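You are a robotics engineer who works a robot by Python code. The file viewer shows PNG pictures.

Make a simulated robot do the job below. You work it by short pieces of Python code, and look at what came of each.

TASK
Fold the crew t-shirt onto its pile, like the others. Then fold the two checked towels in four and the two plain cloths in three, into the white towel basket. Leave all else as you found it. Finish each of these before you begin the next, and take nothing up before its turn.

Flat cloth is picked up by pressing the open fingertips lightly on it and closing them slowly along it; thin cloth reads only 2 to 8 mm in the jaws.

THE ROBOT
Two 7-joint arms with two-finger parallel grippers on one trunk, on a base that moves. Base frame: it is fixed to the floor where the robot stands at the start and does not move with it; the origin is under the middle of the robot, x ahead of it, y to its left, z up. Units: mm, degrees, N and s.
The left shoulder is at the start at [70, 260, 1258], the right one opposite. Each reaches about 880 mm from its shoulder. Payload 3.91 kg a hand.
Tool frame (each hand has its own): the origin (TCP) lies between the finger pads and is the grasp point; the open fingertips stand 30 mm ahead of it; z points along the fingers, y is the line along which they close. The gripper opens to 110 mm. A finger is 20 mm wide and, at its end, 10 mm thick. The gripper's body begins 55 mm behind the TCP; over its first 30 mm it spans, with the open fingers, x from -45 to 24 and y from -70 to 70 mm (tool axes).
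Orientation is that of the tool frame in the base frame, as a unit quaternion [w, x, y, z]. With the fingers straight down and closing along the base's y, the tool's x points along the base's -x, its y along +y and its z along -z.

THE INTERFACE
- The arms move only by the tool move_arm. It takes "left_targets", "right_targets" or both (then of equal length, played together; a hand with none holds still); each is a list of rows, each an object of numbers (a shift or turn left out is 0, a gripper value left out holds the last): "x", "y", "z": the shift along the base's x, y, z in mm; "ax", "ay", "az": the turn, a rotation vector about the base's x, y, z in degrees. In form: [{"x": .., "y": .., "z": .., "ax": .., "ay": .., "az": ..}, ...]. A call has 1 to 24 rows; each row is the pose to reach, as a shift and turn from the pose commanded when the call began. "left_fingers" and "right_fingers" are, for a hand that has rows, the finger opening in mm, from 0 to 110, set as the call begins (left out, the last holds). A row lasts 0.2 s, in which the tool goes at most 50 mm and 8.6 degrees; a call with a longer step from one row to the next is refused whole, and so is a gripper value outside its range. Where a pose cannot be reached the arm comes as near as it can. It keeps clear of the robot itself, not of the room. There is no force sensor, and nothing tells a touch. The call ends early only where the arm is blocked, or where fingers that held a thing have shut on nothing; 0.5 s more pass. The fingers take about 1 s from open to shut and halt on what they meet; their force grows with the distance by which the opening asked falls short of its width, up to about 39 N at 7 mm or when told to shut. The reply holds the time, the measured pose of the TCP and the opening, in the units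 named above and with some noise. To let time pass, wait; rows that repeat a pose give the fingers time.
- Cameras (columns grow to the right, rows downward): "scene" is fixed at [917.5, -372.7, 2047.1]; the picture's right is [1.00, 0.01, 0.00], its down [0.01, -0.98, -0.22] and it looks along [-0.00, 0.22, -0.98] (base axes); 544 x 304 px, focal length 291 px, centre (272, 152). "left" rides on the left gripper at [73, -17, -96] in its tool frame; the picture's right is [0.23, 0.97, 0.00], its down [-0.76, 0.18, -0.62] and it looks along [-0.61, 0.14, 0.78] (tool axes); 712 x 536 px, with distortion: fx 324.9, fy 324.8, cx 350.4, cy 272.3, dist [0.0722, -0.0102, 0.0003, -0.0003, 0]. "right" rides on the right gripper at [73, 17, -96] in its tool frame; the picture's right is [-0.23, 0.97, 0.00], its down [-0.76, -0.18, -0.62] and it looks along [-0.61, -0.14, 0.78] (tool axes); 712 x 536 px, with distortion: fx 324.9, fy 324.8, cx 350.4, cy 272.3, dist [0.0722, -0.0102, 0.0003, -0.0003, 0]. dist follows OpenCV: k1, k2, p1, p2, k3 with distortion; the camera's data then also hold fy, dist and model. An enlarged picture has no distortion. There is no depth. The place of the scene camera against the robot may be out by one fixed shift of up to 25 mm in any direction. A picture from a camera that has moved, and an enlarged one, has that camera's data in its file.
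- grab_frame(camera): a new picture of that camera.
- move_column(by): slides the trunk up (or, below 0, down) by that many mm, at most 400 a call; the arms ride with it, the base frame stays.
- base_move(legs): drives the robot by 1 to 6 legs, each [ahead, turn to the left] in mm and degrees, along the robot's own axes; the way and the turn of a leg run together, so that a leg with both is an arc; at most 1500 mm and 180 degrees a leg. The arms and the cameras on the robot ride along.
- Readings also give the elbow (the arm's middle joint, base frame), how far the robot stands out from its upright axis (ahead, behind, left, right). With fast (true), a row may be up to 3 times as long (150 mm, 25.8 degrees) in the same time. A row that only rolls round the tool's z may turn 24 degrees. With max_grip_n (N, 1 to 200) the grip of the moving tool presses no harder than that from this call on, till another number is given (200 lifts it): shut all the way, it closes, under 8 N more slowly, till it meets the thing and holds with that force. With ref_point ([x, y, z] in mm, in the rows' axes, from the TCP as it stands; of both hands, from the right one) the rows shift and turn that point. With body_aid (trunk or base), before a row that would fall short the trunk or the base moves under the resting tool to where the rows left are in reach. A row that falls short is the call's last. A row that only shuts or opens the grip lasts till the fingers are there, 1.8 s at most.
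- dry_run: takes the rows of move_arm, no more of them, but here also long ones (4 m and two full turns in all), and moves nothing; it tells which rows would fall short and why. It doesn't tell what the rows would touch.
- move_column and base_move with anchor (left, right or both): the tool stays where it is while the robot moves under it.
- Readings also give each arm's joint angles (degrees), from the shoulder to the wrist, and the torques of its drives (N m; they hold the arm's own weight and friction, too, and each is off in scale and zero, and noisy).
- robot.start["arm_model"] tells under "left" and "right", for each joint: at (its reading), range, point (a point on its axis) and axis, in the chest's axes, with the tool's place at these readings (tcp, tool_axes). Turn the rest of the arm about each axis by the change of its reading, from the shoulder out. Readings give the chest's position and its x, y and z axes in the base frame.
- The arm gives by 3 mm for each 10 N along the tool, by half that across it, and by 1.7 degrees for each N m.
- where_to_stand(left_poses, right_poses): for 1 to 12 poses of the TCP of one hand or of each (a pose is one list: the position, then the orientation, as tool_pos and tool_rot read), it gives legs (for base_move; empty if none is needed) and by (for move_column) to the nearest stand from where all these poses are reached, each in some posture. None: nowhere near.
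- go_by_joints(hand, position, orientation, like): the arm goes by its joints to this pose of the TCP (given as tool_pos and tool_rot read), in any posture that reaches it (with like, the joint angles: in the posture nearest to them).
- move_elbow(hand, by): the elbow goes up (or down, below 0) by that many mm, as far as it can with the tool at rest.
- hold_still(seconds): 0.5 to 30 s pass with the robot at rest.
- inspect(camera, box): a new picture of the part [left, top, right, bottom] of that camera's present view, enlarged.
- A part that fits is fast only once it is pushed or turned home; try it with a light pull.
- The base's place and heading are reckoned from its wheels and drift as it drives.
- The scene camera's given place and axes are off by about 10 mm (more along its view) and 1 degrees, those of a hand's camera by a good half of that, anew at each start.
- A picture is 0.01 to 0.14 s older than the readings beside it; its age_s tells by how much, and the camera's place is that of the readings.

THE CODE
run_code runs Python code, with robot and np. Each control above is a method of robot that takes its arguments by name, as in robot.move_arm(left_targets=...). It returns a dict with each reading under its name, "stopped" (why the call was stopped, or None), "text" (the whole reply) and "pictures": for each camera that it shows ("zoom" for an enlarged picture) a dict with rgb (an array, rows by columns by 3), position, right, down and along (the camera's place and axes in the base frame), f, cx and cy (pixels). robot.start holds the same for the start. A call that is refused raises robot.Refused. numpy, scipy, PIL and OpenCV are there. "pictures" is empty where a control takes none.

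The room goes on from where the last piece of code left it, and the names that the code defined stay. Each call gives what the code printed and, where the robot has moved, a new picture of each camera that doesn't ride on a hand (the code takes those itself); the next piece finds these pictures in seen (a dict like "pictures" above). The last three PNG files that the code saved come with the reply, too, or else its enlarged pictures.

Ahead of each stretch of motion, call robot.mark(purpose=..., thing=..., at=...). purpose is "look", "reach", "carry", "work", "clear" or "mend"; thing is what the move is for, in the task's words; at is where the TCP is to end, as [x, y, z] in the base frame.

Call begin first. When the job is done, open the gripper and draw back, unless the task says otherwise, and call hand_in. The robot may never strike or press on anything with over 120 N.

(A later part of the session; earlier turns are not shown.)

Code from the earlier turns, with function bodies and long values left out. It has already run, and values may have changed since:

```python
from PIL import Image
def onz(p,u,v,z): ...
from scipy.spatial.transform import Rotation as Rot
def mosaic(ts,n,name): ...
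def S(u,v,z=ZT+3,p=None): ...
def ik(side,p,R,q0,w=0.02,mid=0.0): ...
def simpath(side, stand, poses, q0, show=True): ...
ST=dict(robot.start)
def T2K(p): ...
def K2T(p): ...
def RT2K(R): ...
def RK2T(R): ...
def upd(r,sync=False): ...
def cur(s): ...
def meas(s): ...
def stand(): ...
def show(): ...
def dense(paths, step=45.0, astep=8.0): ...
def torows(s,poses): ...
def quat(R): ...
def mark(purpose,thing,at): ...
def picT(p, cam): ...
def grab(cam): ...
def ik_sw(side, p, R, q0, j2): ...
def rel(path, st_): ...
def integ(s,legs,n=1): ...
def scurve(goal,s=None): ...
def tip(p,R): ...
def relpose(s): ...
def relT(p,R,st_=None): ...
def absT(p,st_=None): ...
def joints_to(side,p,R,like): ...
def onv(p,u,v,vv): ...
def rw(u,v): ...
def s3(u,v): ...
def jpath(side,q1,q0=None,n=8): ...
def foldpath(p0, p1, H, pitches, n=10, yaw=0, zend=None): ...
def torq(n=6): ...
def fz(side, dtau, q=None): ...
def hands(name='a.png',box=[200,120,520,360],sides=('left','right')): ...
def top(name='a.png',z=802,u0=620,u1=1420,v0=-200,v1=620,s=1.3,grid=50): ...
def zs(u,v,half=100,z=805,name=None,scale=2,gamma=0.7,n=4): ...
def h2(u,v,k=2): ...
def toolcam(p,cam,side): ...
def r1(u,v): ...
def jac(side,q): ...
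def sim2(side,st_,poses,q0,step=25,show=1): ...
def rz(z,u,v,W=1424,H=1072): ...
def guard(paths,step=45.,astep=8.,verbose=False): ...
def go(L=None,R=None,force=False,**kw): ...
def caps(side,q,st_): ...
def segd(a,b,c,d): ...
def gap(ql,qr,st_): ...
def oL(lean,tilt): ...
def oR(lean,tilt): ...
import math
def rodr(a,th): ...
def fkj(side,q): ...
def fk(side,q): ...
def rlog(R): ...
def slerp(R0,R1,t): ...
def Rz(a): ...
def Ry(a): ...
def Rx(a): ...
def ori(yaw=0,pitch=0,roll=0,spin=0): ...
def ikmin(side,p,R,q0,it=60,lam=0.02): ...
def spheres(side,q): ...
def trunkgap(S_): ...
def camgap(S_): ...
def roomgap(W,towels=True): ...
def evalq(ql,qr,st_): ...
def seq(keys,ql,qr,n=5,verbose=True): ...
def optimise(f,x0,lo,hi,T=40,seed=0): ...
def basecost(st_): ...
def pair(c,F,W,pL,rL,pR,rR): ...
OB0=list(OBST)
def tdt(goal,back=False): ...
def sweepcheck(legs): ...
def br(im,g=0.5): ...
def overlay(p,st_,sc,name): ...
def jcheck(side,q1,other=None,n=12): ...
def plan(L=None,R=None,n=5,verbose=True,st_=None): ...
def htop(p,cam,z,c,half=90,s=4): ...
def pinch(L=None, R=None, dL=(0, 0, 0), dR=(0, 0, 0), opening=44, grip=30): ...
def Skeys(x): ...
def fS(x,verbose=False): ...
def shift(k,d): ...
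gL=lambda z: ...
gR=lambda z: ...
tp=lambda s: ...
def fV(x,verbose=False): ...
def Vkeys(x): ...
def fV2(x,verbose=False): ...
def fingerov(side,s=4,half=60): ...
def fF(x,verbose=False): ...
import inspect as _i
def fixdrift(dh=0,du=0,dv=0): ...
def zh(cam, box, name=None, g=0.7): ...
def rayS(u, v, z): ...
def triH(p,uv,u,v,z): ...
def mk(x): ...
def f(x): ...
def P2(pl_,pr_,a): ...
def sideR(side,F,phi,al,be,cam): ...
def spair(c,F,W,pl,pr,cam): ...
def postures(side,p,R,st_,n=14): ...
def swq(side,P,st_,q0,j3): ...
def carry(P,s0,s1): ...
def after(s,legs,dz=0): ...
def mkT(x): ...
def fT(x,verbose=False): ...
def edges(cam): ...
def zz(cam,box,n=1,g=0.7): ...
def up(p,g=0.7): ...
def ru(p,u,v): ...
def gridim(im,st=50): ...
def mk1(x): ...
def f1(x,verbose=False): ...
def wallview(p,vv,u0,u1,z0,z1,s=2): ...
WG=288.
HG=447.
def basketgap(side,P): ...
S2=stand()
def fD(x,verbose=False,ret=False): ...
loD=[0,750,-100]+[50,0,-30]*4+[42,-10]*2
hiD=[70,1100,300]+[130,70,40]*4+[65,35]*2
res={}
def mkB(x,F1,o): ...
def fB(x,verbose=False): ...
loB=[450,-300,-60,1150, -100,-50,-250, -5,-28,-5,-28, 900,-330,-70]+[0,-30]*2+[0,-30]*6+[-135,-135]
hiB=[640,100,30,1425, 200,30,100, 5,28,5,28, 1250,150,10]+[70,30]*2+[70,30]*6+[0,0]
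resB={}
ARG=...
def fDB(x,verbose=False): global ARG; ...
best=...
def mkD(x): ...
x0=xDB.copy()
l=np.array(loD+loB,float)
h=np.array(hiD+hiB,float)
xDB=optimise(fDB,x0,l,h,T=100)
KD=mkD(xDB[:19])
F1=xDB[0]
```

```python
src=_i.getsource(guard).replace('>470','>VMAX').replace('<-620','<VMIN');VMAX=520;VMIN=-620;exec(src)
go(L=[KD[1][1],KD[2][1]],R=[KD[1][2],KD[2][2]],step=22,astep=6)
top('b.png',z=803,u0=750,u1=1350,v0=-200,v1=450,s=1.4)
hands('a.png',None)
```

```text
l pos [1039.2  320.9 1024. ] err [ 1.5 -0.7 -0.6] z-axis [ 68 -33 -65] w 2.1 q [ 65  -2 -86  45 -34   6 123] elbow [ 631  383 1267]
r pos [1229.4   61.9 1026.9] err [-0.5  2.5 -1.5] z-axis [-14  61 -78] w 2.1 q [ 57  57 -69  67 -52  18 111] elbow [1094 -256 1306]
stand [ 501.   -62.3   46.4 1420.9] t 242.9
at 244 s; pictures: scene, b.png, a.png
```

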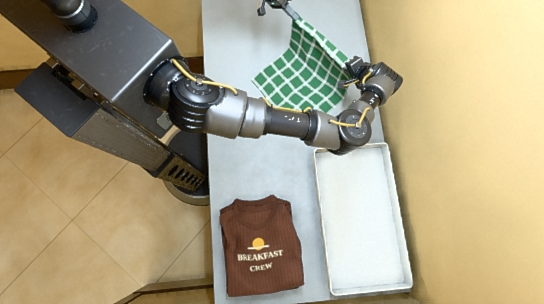

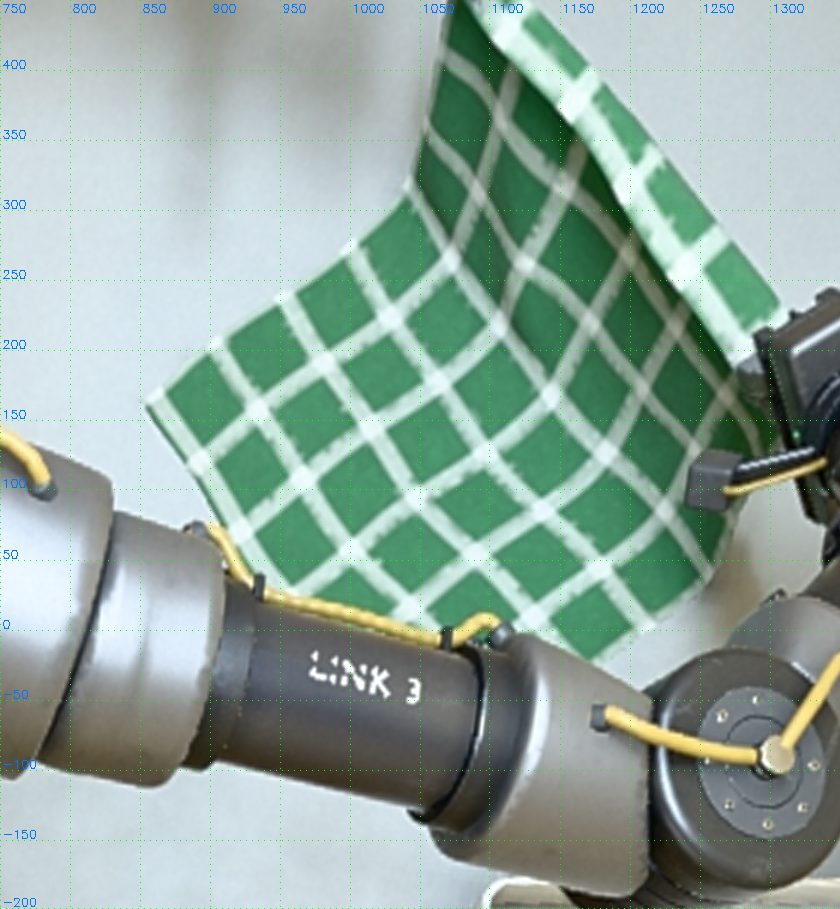

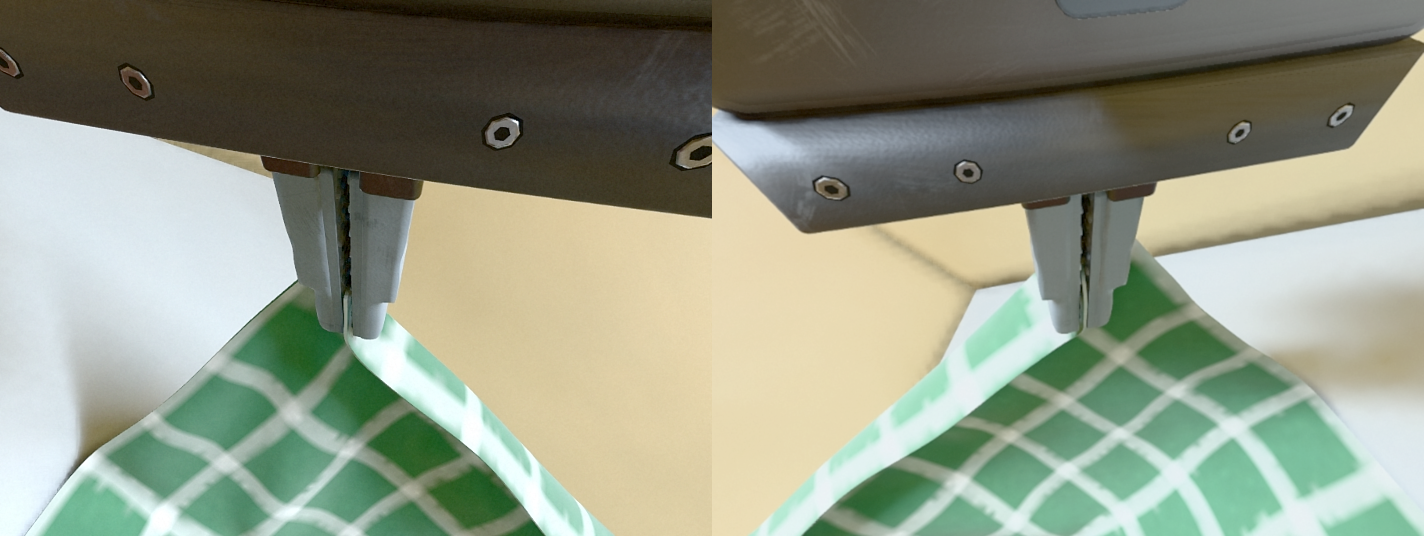

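```python
F1=35.5;f_=Rz(F1)@[1,0,0];n_=Rz(F1)@[0,1,0]
cL=np.array([853,160,0.]);print(cL@f_,cL@n_)
def at(a,b,z): return cL+f_*a+n_*b+[0,0,z]
c=(-1,-1)
KE=[spair(at(140,-168,925),F1,298,(88,48,10),(90,54,6),c),spair(at(52,-172,848),F1,302,(90,50,4),(90,53,0),c)]
plan([k[0] for k in KE],[k[1] for k in KE])
mark('work','green checked towel',(KE[-1][0][0]+KE[-1][1][0])/2)
go(L=[k[0] for k in KE],R=[k[1] for k in KE],step=22,astep=6)
top('b.png',z=805,u0=750,u1=1350,v0=-200,v1=450,s=1.4)
hands('a.png',None)
```

```text
787.3530100716906 -365.08113828442055
[ 501  -62   46 1421] L [ 65  -2 -85  46 -34   5 123] R [ 57  57 -69  67 -52  17 111] {'gap': 272, 'trunk': 52, 'cam': 100, 'room': 97, 'lim': 20, 'j4': 45} err 0 jump 0
[ 501  -62   46 1421] L [ 57   1 -88  59 -36  -2 125] R [ 43  64 -71  75 -46  21 109] {'gap': 274, 'trunk': 54, 'cam': 98, 'room': 107, 'lim': 22, 'j4': 49} err 0 jump 3
[ 501  -62   46 1421] L [ 50   2 -92  60 -36  -2 124] R [ 33  63 -74  73 -39  24 104] {'gap': 283, 'trunk': 55, 'cam': 97, 'room': 122, 'lim': 24, 'j4': 59} err 0 jump 2
l pos [896.9 183.8 871.6] err [ 2.2 -3.7  0.7] z-axis [ 44 -49 -75] w 1.8 q [ 50   2 -93  59 -35   0 123] elbow [ 575  361 1176]
r pos [1089.9  -82.8  871.3] err [-3.5  4.7 -0.7] z-axis [-36  49 -79] w 2.1 q [ 33  62 -75  73 -39  25 104] elbow [1052 -326 1256]
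stand [ 501.   -62.3   46.4 1421.6] t 246.6
at 247 s; pictures: scene, b.png, a.png
```

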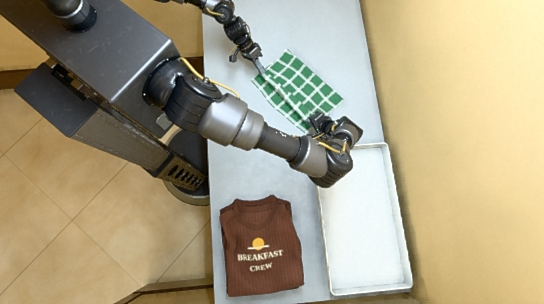

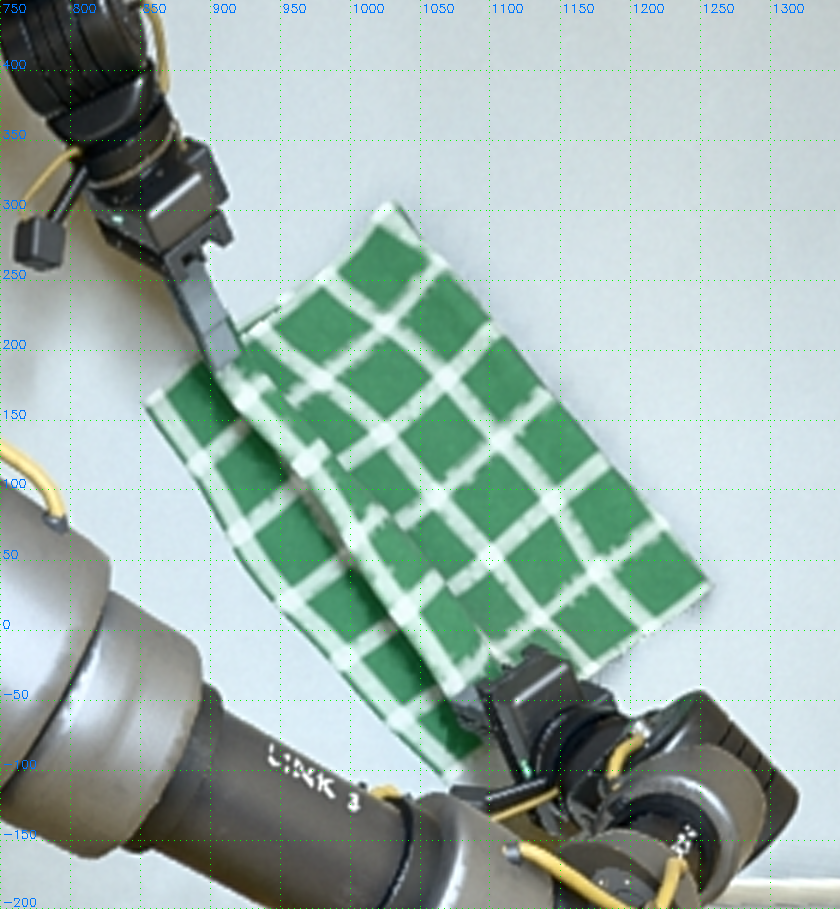

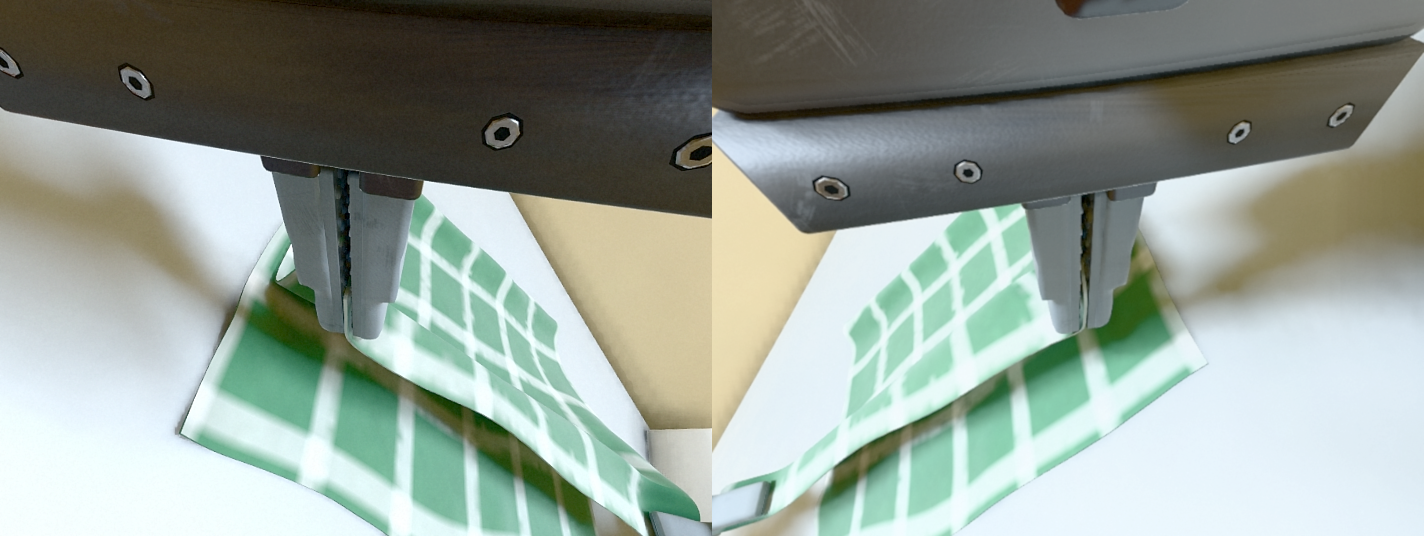

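```python
fl=picT(grab('left'),'left');fr=picT(grab('right'),'right')
def fn(p): d=np.asarray(p)-cL;return np.round([d@f_,d@n_,p[2]],1)
a=onz(*ru(fl,180,434),803);b=onz(*ru(fr,496,364),802);print(a,b,fn(a),fn(b),np.linalg.norm(a-b))
print(fn(tp('left')),fn(tp('right')))
zl=zz('left',[230,200,470,400]);zr=zz('right',[250,200,490,400])
Image.fromarray(np.hstack([gridim(up(zl)),gridim(up(zr))])).save('a.png')
Image.fromarray(np.hstack([htop(grab('left'),'left',803,a+40*f_-30*n_,90,3.9),htop(grab('right'),'right',803,b+40*f_+30*n_,90,3.9)])).save('b.png')
```

```text
[853.5 160.7 803. ] [1072.2 -111.   802. ] [  0.8   0.3 803. ] [  21.1 -347.9  802. ] 348.78270075307483
[ 52. -21. 848.] [  52. -323.  848.]
at 247 s; pictures: a.png, b.png
```

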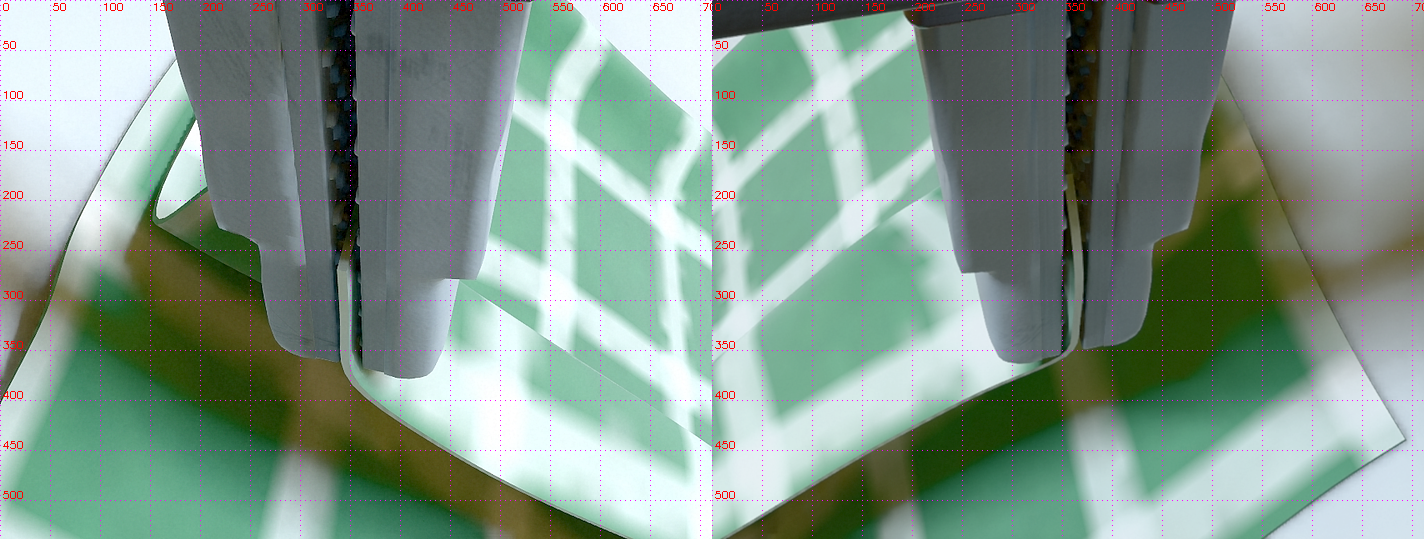

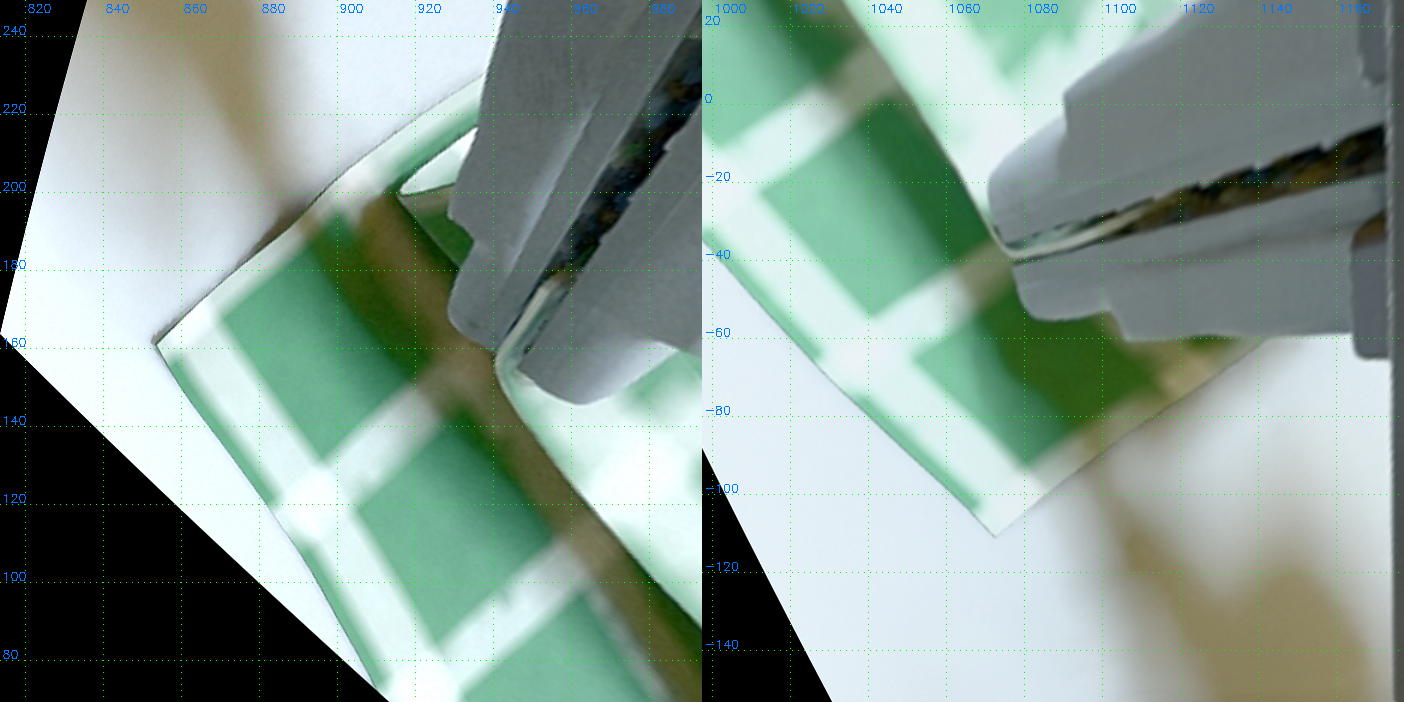

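```python
RL=sideR('left',38.5,90,50,2,-1);RR_=sideR('right',38.5,90,52,0,-1)
pL=at(12,-26,815);pR=at(31,-316,815)
EL=[tip(pL+[0,0,10]+8*f_,RL),tip(pL,RL)];ER=[tip(pR+[0,0,10]+8*f_,RR_),tip(pR,RR_)]
go(L=EL,R=ER,step=16,astep=6)
hands('a.png',None)
mark('clear','green checked towel',(pL+pR)/2+[0,0,60])
OL=[tip(pL,RL)]*2+[tip(pL+36*n_+[0,0,10],RL),tip(pL+50*n_+[0,0,50],RL)];OR=[tip(pR,RR_)]*2+[tip(pR-42*n_+[0,0,12],RR_),tip(pR-52*n_+[0,0,52],RR_)]
print([round(basketgap('right',P)) for P in OR]);plan(OL,OR)
go(L=OL,R=OR,lf=15,rf=15,step=18)
top('b.png',z=805,u0=750,u1=1350,v0=-200,v1=450,s=1.4)
hands('c.png',None)
```

```text
l pos [866.  159.3 838.4] err [ 1.  -0.9  0.4] z-axis [ 43 -48 -76] w 1.8 q [ 45   3 -93  61 -33  -5 123] elbow [ 553  349 1151]
r pos [1071.7  -92.   837.9] err [-1.6  1.8 -0.7] z-axis [-39  48 -79] w 2.1 q [ 31  59 -76  68 -38  27  99] elbow [1045 -316 1235]
stand [ 501.   -62.3   46.4 1421.6] t 247.8
[14, 14, 3, 27]
[ 501  -62   46 1422] L [ 45   3 -93  62 -33  -5 123] R [ 31  59 -76  68 -37  27  99] {'gap': 275, 'trunk': 55, 'cam': 97, 'room': 93, 'lim': 25, 'j4': 61} err 0 jump 0
[ 501  -62   46 1422] L [ 45   3 -93  62 -33  -5 123] R [ 31  59 -76  68 -37  27  99] {'gap': 275, 'trunk': 55, 'cam': 97, 'room': 93, 'lim': 25, 'j4': 61} err 0 jump 0
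[ 501  -62   46 1422] L [ 45   3 -93  62 -33  -5 123] R [ 31  59 -76  68 -37  27  99] {'gap': 275, 'trunk': 55, 'cam': 97, 'room': 93, 'lim': 25, 'j4': 61} err 0 jump 0
[ 501  -62   46 1422] L [ 46   8 -92  68 -34  -5 123] R [ 32  62 -78  64 -39  32  96] {'gap': 290, 'trunk': 57, 'cam': 95, 'room': 95, 'lim': 26, 'j4': 62} err 0 jump 1
[ 501  -62   46 1422] L [ 48  13 -90  78 -38  -9 128] R [ 33  67 -76  72 -41  31  98] {'gap': 357, 'trunk': 69, 'cam': 95, 'room': 111, 'lim': 32, 'j4': 65} err 0 jump 2
l pos [835.1 201.  888.1] err [-0.9  0.   0.1] z-axis [ 43 -48 -77] w 15.0 q [ 49  13 -91  78 -37  -9 128] elbow [ 516  408 1173]
r pos [1103.3 -136.1  891.1] err [-0.1 -0.   0.5] z-axis [-39  48 -79] w 15.2 q [ 33  67 -75  72 -42  31  98] elbow [1052 -351 1279]
stand [ 501.   -62.3   46.4 1421.6] t 250.7
at 251 s; pictures: scene, a.png, b.png, c.png
```

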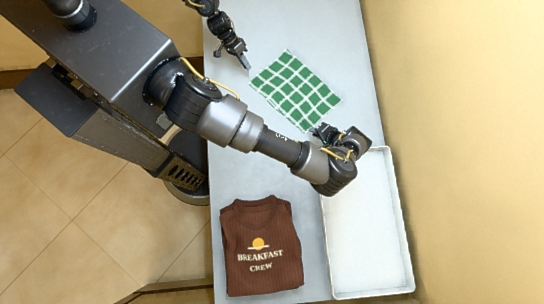

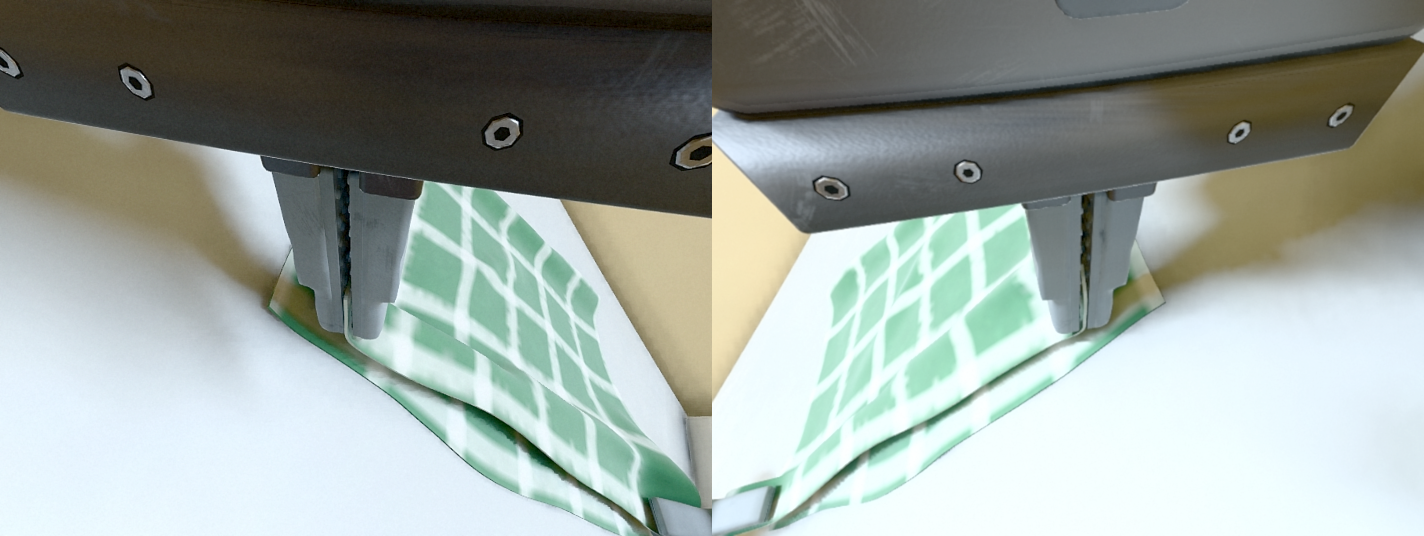

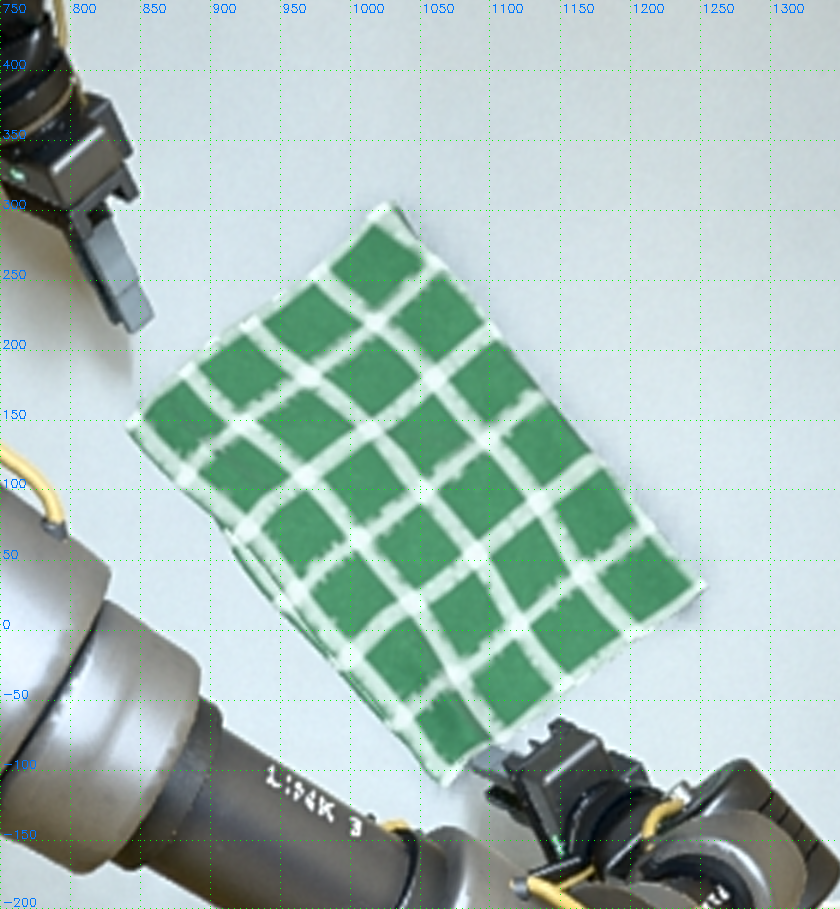

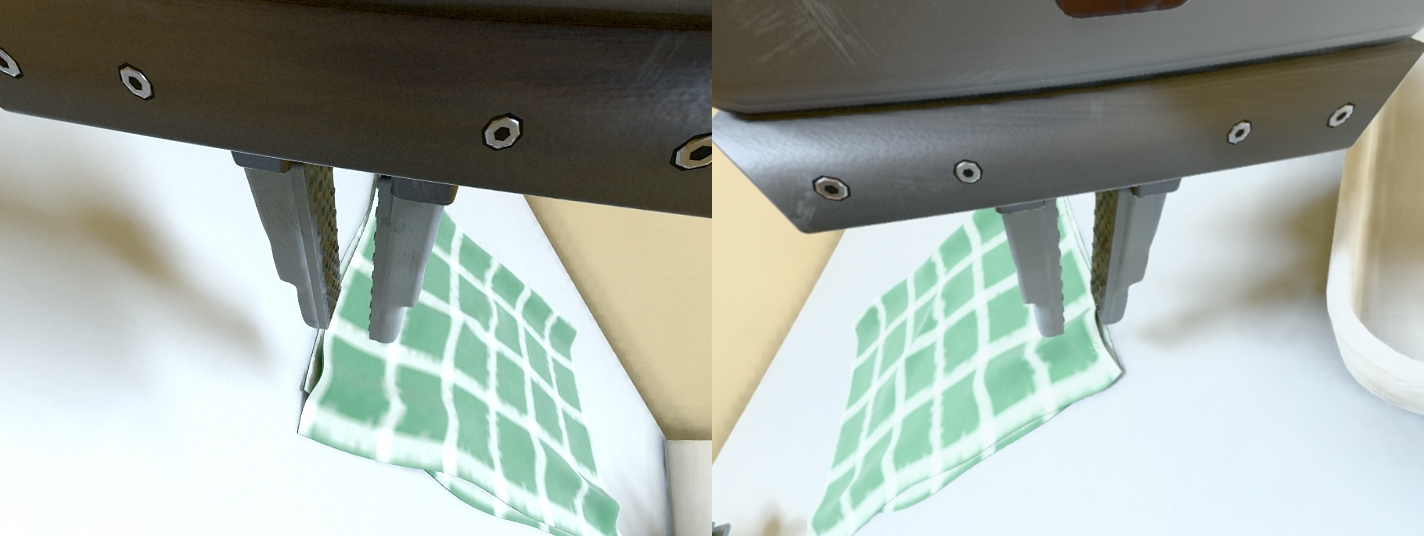

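```python
top('a.png',z=870,u0=1000,u1=1450,v0=-800,v1=-150,s=1.5)
print(basketgap('right',meas('right')))
```

```text
27.618236449464952
at 251 s; pictures: a.png
```

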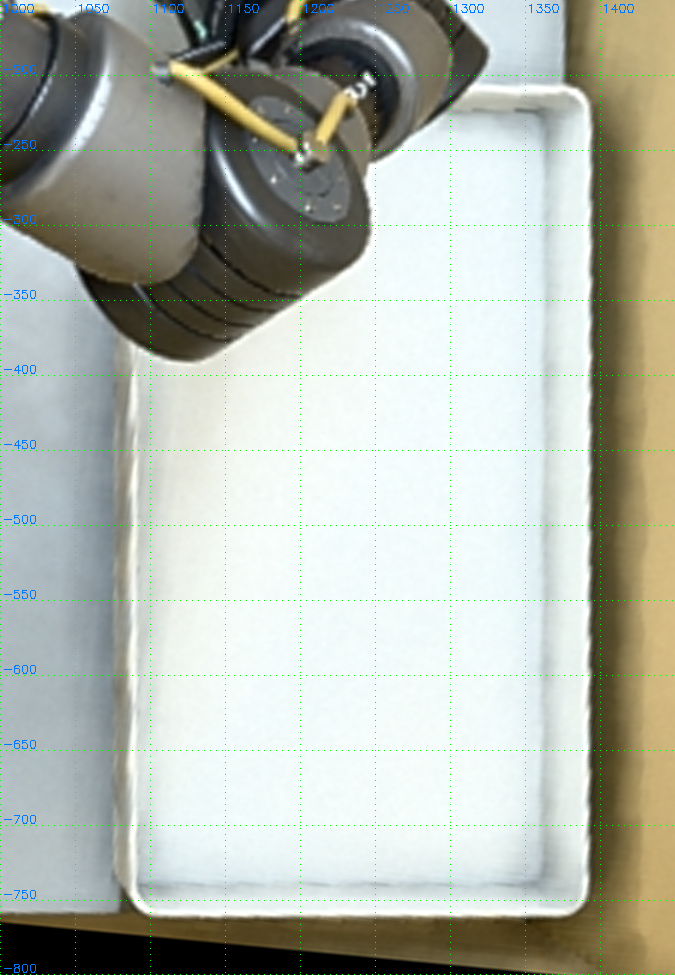

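```python
BU,BV=6.,-14.
WALLS=[([1081.5+BU,-470+BV,836],[5,278,36]),([1384.5+BU,-470+BV,836],[5,278,36]),([1233+BU,-195.5+BV,836],[156,5,36]),([1233+BU,-743.5+BV,836],[156,5,36])]
GP=np.array([[x,y,z] for x in (-26,0,26) for y in (-62,-40,-20,0,20,40,62) for z in np.arange(-53,-126,-9)]+[[-46,y,z] for y in (-22,0,22) for z in np.arange(-60,-111,-10)]+[[x,y*(1+(30-z)/110),z] for x in (-10,10) for y in (-22,22) for z in np.arange(28,-53,-10)],float)
OB0[2]=([1239,-484,835],[156,279,36])
OBST=[OB0[1],([835,-540,850],[150,180,45])]
S2=stand();qL0=np.array(ST['left_joint angles']);qR0=np.array(ST['right_joint angles'])
EA=np.array([1070,-110,0.]);EB=np.array([1254,30,0.]);W2=176.;H2=296.;U0,VB=1198.,-362.
def mkB(x):
    s3=after(S2,[(x[0],x[1])],x[3]);s4=after(s3,[(x[4],x[5])],x[6])
    f=(EB-EA)/np.linalg.norm(EB-EA);F2=math.degrees(math.atan2(f[1],f[0]))-90;n=Rz(90)@f;c=(EA+EB)/2+n*32-f*1
    P0=pair(c+[0,0,860],F2,W2,*x[7:11]);P1=pair(c+[0,0,800],F2,W2,*x[7:11])
    Hh=pair((x[11],x[12],1200),x[13],W2,*x[14:18])
    K=[(s3,*P0),(s3,*P1),(s3,*pair(c+n*110+[0,0,1030],(F2+x[13])/2,W2,*((x[7:11]+x[14:18])/2))),(s3,*Hh),(s4,*(carry(P,s3,s4) for P in Hh)),
       (s4,*pair((U0-40,VB,1190),0,W2,*x[18:22])),(s4,*pair((U0+165,VB,806+125),0,W2,*x[22:26])),(s4,*pair((U0+54,VB,824),0,W2,*x[26:30]))]
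    return K
def fB(x,verbose=False,q=None):
    K=mkB(x)
    if q is None: q=swq('left',K[0][1],K[0][0],[60,15,-100,70,-20,-20,10],x[30]),swq('right',K[0][2],K[0][0],[40,15,-80,70,-20,-60,10],x[31])
    c,out=seq(K,*q,n=3,verbose=verbose)
    c+=basecost(K[0][0])+basecost(K[-1][0])+0.03*abs(x[4])+0.2*abs(x[5])+0.03*abs(x[6])+0.05*abs(x[3])+0.3*(abs(x[7])+abs(x[9]))+0.1*(abs(x[8])+abs(x[10]))+0.03*np.abs(x[[15,17,19,21,23,25,27,29]]).sum()+0.25*(abs(x[26]-48)+abs(x[28]-48))
    for ql,qr in out: c+=sum(3*max(0,-5-q[1]) for q in (ql,qr))
    g=[min(basketgap('left',k[1]),basketgap('right',k[2])) for k in (K[1],K[-2],K[-1])]
    c+=3*sum(max(0,15-a) for a in g)
    if verbose: print('basket gaps',np.round(g))
    return c
loB=[-100,-100,-1,-200, -100,-50,-250, -5,-28,-5,-28, 900,-330,-70]+[0,-30]*2+[0,-30]*6+[-135,-135]
hiB=[250,0,1,3, 200,30,0, 5,28,5,28, 1250,150,10]+[70,30]*2+[70,30]*6+[0,0]
x0=xDB[19:].copy();x0[:4]=[100,-62,0,0];x0[6]=-150
xB=optimise(fB,x0,loB,hiB,T=150);print(np.round(xB).astype(int).tolist());fB(xB,True)
```

```text
evals 5952 cost 35.2
[104, -62, -1, -9, 24, -6, -132, 4, 12, 0, 28, 1162, 0, 8, 0, -4, 64, 25, 27, -29, 70, 29, 53, -18, 63, -1, 36, -10, 46, 0, -135, -61]
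[ 597  -36  -16 1412] L [  78   17 -129   74  -47  -13   25] R [ 18  -4 -43  80 -32 -64  25] {'gap': 116, 'trunk': 30, 'cam': 56, 'room': 117, 'lim': 18, 'j4': 73} err 0 jump 0
[ 597  -36  -16 1412] L [  70   13 -131   61  -42  -11   20] R [ 20  -3 -50  68 -23 -52  21] {'gap': 116, 'trunk': 32, 'cam': 60, 'room': 97, 'lim': 16, 'j4': 61} err 0 jump 4
[ 597  -36  -16 1412] L [  96   44 -121  119  -67  -12   66] R [ 25  -4 -60 108 -34 -86   8] {'gap': 122, 'trunk': 33, 'cam': 22, 'room': 115, 'lim': 16, 'j4': 85} err 0 jump 24
[ 597  -36  -16 1412] L [ 114   41 -110  112  -76   15   95] R [ 38   2 -34 108 -55 -53 -18] {'gap': 141, 'trunk': 41, 'cam': 29, 'room': 135, 'lim': 8, 'j4': 107} err 0 jump 15
[ 619  -44  -22 1280] L [ 114   41 -110  112  -76   15   95] R [ 38   2 -34 108 -55 -53 -18] {'gap': 152, 'trunk': 56, 'cam': 61, 'room': 43, 'lim': 8, 'j4': 107} err 0 jump 0
[ 619  -44  -22 1280] L [118  12 -98 106 -65 -11 111] R [ 51  31  -8 102 -76 -13 -10] {'gap': 154, 'trunk': 80, 'cam': 74, 'room': 43, 'lim': 8, 'j4': 102} err 0 jump 14
[ 619  -44  -22 1280] L [  88    1 -127   66  -33  -39   76] R [ 48   5 -31  51 -15 -27 -61] {'gap': 127, 'trunk': 66, 'cam': 84, 'room': 38, 'lim': 20, 'j4': 51} err 0 jump 26
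[ 619  -44  -22 1280] L [  78   -5 -118   62  -50  -34   86] R [ 37  12 -28  65 -28 -42 -54] {'gap': 107, 'trunk': 51, 'cam': 79, 'room': 41, 'lim': 18, 'j4': 58} err 0 jump 7
basket gaps [54. 52. 15.]
at 251 s; pictures: none, as the robot has not moved
```

```python
l=np.array(loB,float);h=np.array(hiB,float);l[4:6]=0;h[4:6]=1e-6;x0=xB.copy();x0[:2]=[125,-67];x0[4:6]=0
xB=optimise(fB,x0,l,h,T=100);print(np.round(xB).astype(int).tolist());fB(xB,True)
KB=mkB(xB);S3=KB[0][0];LEG=[[float(xB[0]),float(xB[1])]]
qLd=swq('left',KB[0][1],S3,[60,15,-100,70,-20,-20,10],xB[30]);qRd=swq('right',KB[0][2],S3,[40,15,-80,70,-20,-60,10],xB[31])
def rv(P,d,w): return (P[0]+np.array(d),Rot.from_rotvec(np.radians(w)).as_matrix()@P[1])
def transit(target,S_to,LEG,qd,T=60,zmin=930,x0=None,seed=0,wq=0.15):
    # hands go (via one point) to a pose held during the base's move, then on to the target
    S_a=stand();qa=np.array(ST['left_joint angles']),np.array(ST['right_joint angles']);C=(cur('left'),cur('right'))
    tr=[np.r_[t,S_a[3]] for t in integ(S_a[:3],LEG,6)]
    def mk(x):
        A=tuple(rv(P,x[6*i:6*i+3],x[6*i+3:6*i+6]) for i,P in enumerate(target))
        A0=tuple(carry(P,S_to,S_a) for P in A)
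        M=tuple(rv(((c[0]+a[0])/2,slerp(c[1],a[1],0.5)),x[12+6*i:15+6*i],x[15+6*i:18+6*i]) for i,(c,a) in enumerate(zip(C,A0)))
        return [(S_a,*C),(S_a,*M),(S_a,*A0),(S_to,*A),(S_to,*target)]
    def f(x,verbose=False):
        K=mk(x);c,out=seq(K[:3],*qa,n=6,verbose=verbose)
        ql,qr=out[-1];a,b=spheres('left',ql),spheres('right',qr)
        g=min(min(roomgap(absT(a,t)),roomgap(absT(b,t))) for t in tr)
        c2,o2=seq(K[3:],ql,qr,n=5,verbose=verbose)
        if verbose: print('sweep gap',round(g))
        ln=sum(np.linalg.norm(K[i][j][0]-K[i+1][j][0]) for i in (0,1,3) for j in (1,2))
        an=sum(np.degrees(Rot.from_matrix(K[i][j][1]@K[i+1][j][1].T).magnitude()) for i in (0,1,3) for j in (1,2))
        for q2 in out+o2: c+=sum(3*max(0,-5-q[1]) for q in q2)
        for k in K[1:3]: c+=sum(max(0,zmin-(P[0]+30*P[1][:,2])[2]) for P in k[1:])
        return c+c2+max(0,60-g)+wq*(np.abs(o2[-1][0]-qd[0]).sum()+np.abs(o2[-1][1]-qd[1]).sum())+0.01*ln+0.03*an
    x0=np.array([0,0,70,0,0,0]*2+[0,0,40,0,0,0]*2,float) if x0 is None else x0
    x=optimise(f,x0,[-300,-300,-200,-60,-60,-60]*4,[300,300,300,60,60,60]*4,T=T,seed=seed);print(np.round(x).astype(int).tolist());f(x,True)
    return mk(x),x
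OBST=[OB0[1],OB0[2],([835,-540,850],[150,180,45])]
KT,xT=transit(KB[0][1:],S3,LEG,(qLd,qRd),T=70)
```

```text
evals 3961 cost 36.6
[130, -67, -1, -6, 0, 0, -148, 2, 13, 1, 28, 1166, 13, 10, 0, -3, 64, 27, 31, -30, 70, 29, 51, -30, 64, 0, 36, -10, 44, 0, -135, -63]
[ 621  -35  -21 1415] L [  77   22 -129   82  -50  -19   31] R [ 18  -4 -49  80 -31 -63  24] {'gap': 112, 'trunk': 25, 'cam': 56, 'room': 119, 'lim': 18, 'j4': 80} err 0 jump 0
[ 621  -35  -21 1415] L [  70   18 -131   70  -44  -17   27] R [ 20  -4 -56  68 -22 -52  21] {'gap': 112, 'trunk': 25, 'cam': 60, 'room': 97, 'lim': 16, 'j4': 68} err 0 jump 4
[ 621  -35  -21 1415] L [  96   49 -123  127  -69  -15   74] R [ 25  -4 -65 109 -33 -84   7] {'gap': 118, 'trunk': 29, 'cam': 25, 'room': 117, 'lim': 14, 'j4': 85} err 0 jump 22
[ 621  -35  -21 1415] L [ 117   49 -112  123  -76   13  104] R [ 40  -1 -39 105 -54 -47 -18] {'gap': 141, 'trunk': 35, 'cam': 33, 'room': 137, 'lim': 8, 'j4': 104} err 0 jump 16
[ 621  -35  -21 1267] L [ 117   49 -112  123  -76   13  104] R [ 40  -1 -39 105 -54 -47 -18] {'gap': 153, 'trunk': 51, 'cam': 67, 'room': 37, 'lim': 8, 'j4': 104} err 0 jump 0
[ 621  -35  -21 1267] L [ 120    9 -100  105  -63  -13  111] R [ 52  35 -10 102 -75 -10  -7] {'gap': 154, 'trunk': 73, 'cam': 78, 'room': 44, 'lim': 9, 'j4': 102} err 0 jump 13
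[ 621  -35  -21 1267] L [  88    7 -125   70  -15  -33   63] R [ 48   9 -31  55 -18 -26 -58] {'gap': 151, 'trunk': 76, 'cam': 86, 'room': 37, 'lim': 21, 'j4': 55} err 0 jump 23
[ 621  -35  -21 1267] L [  77   -7 -113   59  -52  -35   82] R [ 38  15 -28  68 -33 -44 -49] {'gap': 107, 'trunk': 47, 'cam': 76, 'room': 36, 'lim': 16, 'j4': 59} err 0 jump 13
basket gaps [55. 47. 15.]
evals 3600 cost 27.0
[5, -10, 109, 7, -3, 13, -105, 2, 69, 4, -30, 8, -14, -12, 24, 16, -2, -4, 159, -61, 144, 9, -36, 27]
[ 501  -62   46 1422] L [ 49  13 -91  78 -37  -9 128] R [ 33  67 -75  72 -42  31  98] {'gap': 377, 'trunk': 77, 'cam': 95, 'room': 28, 'lim': 35, 'j4': 71} err 0 jump 0
[ 501  -62   46 1422] L [  77   12 -110   93  -70  -14  108] R [ 35  83 -71 124 -17  -8  38] {'gap': 386, 'trunk': 80, 'cam': 101, 'room': 35, 'lim': 14, 'j4': 80} err 0 jump 13
[ 501  -62   46 1422] L [  88   18 -125   89  -72  -12   54] R [ 11  16 -80 110  23 -46  -9] {'gap': 204, 'trunk': 83, 'cam': 67, 'room': 41, 'lim': 11, 'j4': 88} err 0 jump 12
[ 621  -35  -21 1415] L [  88   18 -125   89  -72  -12   54] R [ 11  16 -80 110  23 -46  -9] {'gap': 204, 'trunk': 83, 'cam': 69, 'room': 103, 'lim': 12, 'j4': 88} err 0 jump 0
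[ 621  -35  -21 1415] L [  77   22 -129   82  -50  -19   31] R [ 18  -4 -49  80 -31 -63  24] {'gap': 112, 'trunk': 25, 'cam': 56, 'room': 88, 'lim': 15, 'j4': 80} err 0 jump 13
sweep gap 66
at 251 s; pictures: none, as the robot has not moved
```

```python
def chk(paths,m=10):
    D=dense(paths,20,6);g={s:round(min(basketgap(s,P) for P in D[s])) for s in D};print('basket gap',g);assert min(g.values())>=m
chk({'left':[KT[1][1],KT[2][1]],'right':[KT[1][2],KT[2][2]]},20)
mark('reach','green checked towel',(KB[1][1][0]+KB[1][2][0])/2)
go(L=[KT[1][1],KT[2][1]],R=[KT[1][2],KT[2][2]],lf=44,rf=44)
LEG=[[round(float(xB[0])-3,1),round(float(xB[1])+0.3,1)]]
g,col=sweepcheck(LEG);assert g>40 and col<618
r=upd(robot.base_move(legs=LEG),True);show()
fixdrift(-1.4)
mosaic([fingerov('left',3,120),fingerov('right',3,120)],2,'c.png')
hands('a.png',None)
```

```text
basket gap {'left': 450, 'right': 33}
l pos [ 676.2  504.6 1004.4] err [-0.1 -0.2  0.3] z-axis [-18  29 -94] w 43.9 q [  88   18 -125   89  -71  -12   54] elbow [ 549  495 1393]
r pos [668.1 229.3 962.5] err [-0.2 -0.9  0.9] z-axis [-10  82 -56] w 44.2 q [ 12  16 -81 111  24 -46  -8] elbow [ 847 -186 1059]
stand [ 501.   -62.3   46.4 1421.7] t 255.9
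legs [[127.1, -66.7]] room gap 64 column u 607 end [617.9 -35.2 -20.3]
l pos [1203.7   41.8 1004. ] err [0. 0. 0.] z-axis [ 19  29 -94] w 43.9 q [  88   18 -125   89  -71  -12   54] elbow [1141  153 1393]
r pos [950.8 -65.7 963.1] err [0. 0. 0.] z-axis [ 71  43 -56] w 44.2 q [ 12  16 -81 111  24 -46  -8] elbow [ 648 -404 1059]
stand [ 615.1  -39.7  -18.9 1421.8] t 259.4
left mm per shown px 0.211
right mm per shown px 0.213
at 259 s; pictures: scene, c.png, a.png
```

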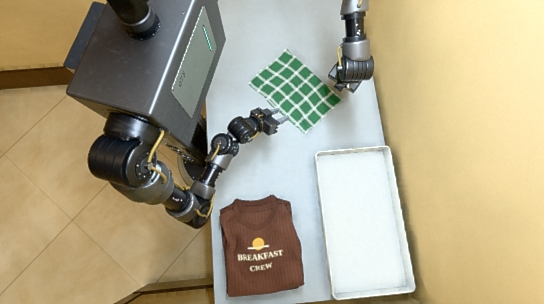

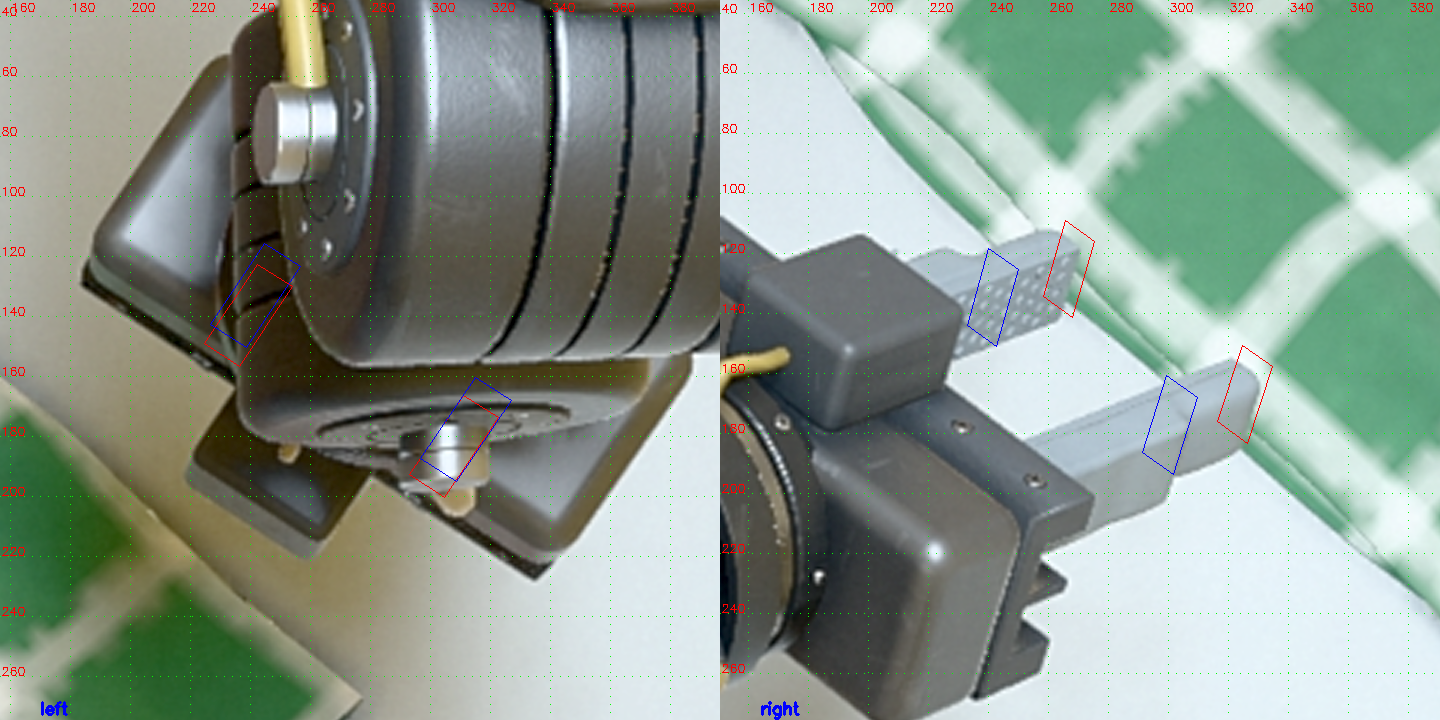

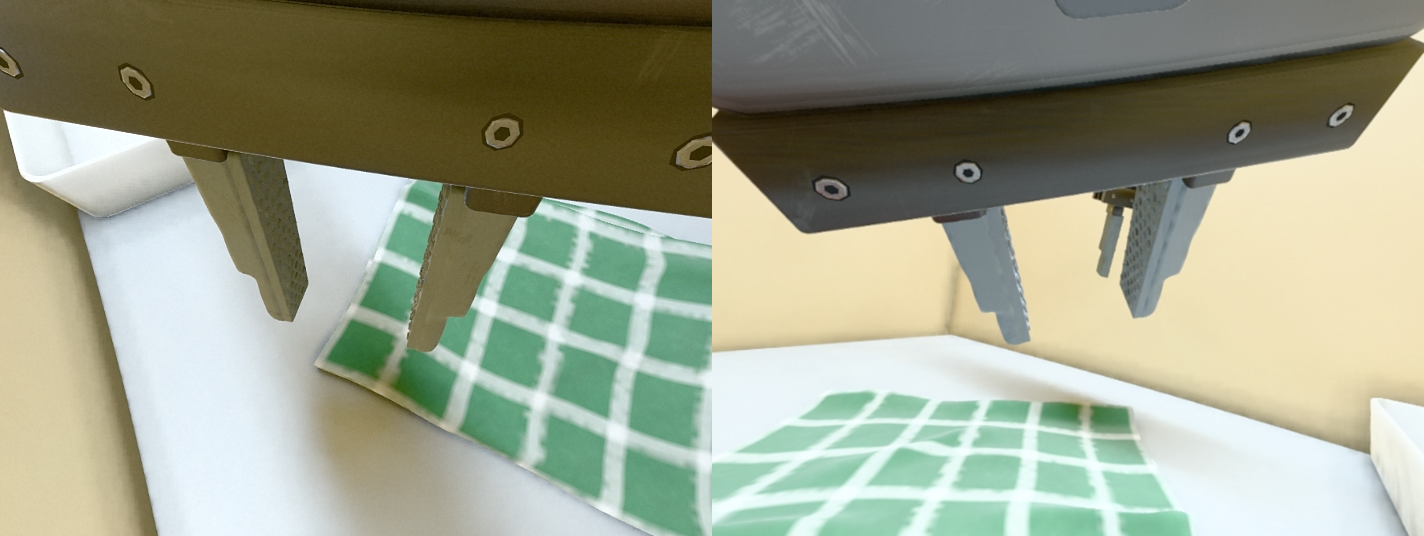

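```python
fixdrift(0,-2,-2)
S3=stand();print(S3)
KB=mkB(xB)
plan([KB[0][1]],[KB[0][2]])
chk({'left':[KB[0][1]],'right':[KB[0][2]]},20)
go(L=[KB[0][1]],R=[KB[0][2]])
pl=grab('left');pr=grab('right')
Image.fromarray(np.hstack([htop(pl,'left',804,(1215,25),70,5),htop(pr,'right',804,(1090,-70),70,5)])).save('b.png')
hands('a.png',None)
print(tp('left'),tp('right'))
```

```text
[ 613.1  -41.7  -20.3 1421.8]
[ 613  -42  -20 1422] L [  88   18 -125   89  -71  -12   54] R [ 12  16 -81 110  24 -46  -9] {'gap': 203, 'trunk': 82, 'cam': 68, 'room': 109, 'lim': 12, 'j4': 89} err 0 jump 0
[ 613  -42  -20 1422] L [  77   21 -130   80  -49  -17   30] R [ 19  -5 -50  77 -29 -62  24] {'gap': 112, 'trunk': 22, 'cam': 58, 'room': 88, 'lim': 16, 'j4': 77} err 0 jump 13
basket gap {'left': 181, 'right': 74}
l pos [1206.1   34.5  888.8] err [ 0.2 -0.4 -0.4] z-axis [ 20  11 -97] w 43.9 q [  74   23 -124   78  -52  -20   26] elbow [1131  177 1308]
r pos [1060.2  -77.   886.6] err [-0.2 -0.3  0.1] z-axis [ 38  28 -88] w 44.2 q [ 19  -5 -50  77 -30 -62  25] elbow [ 742 -305 1075]
stand [ 613.1  -41.6  -20.3 1422.3] t 260.7
[1211.9   38.1  860. ] [1071.8  -68.4  860. ]
at 261 s; pictures: scene, b.png, a.png
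```

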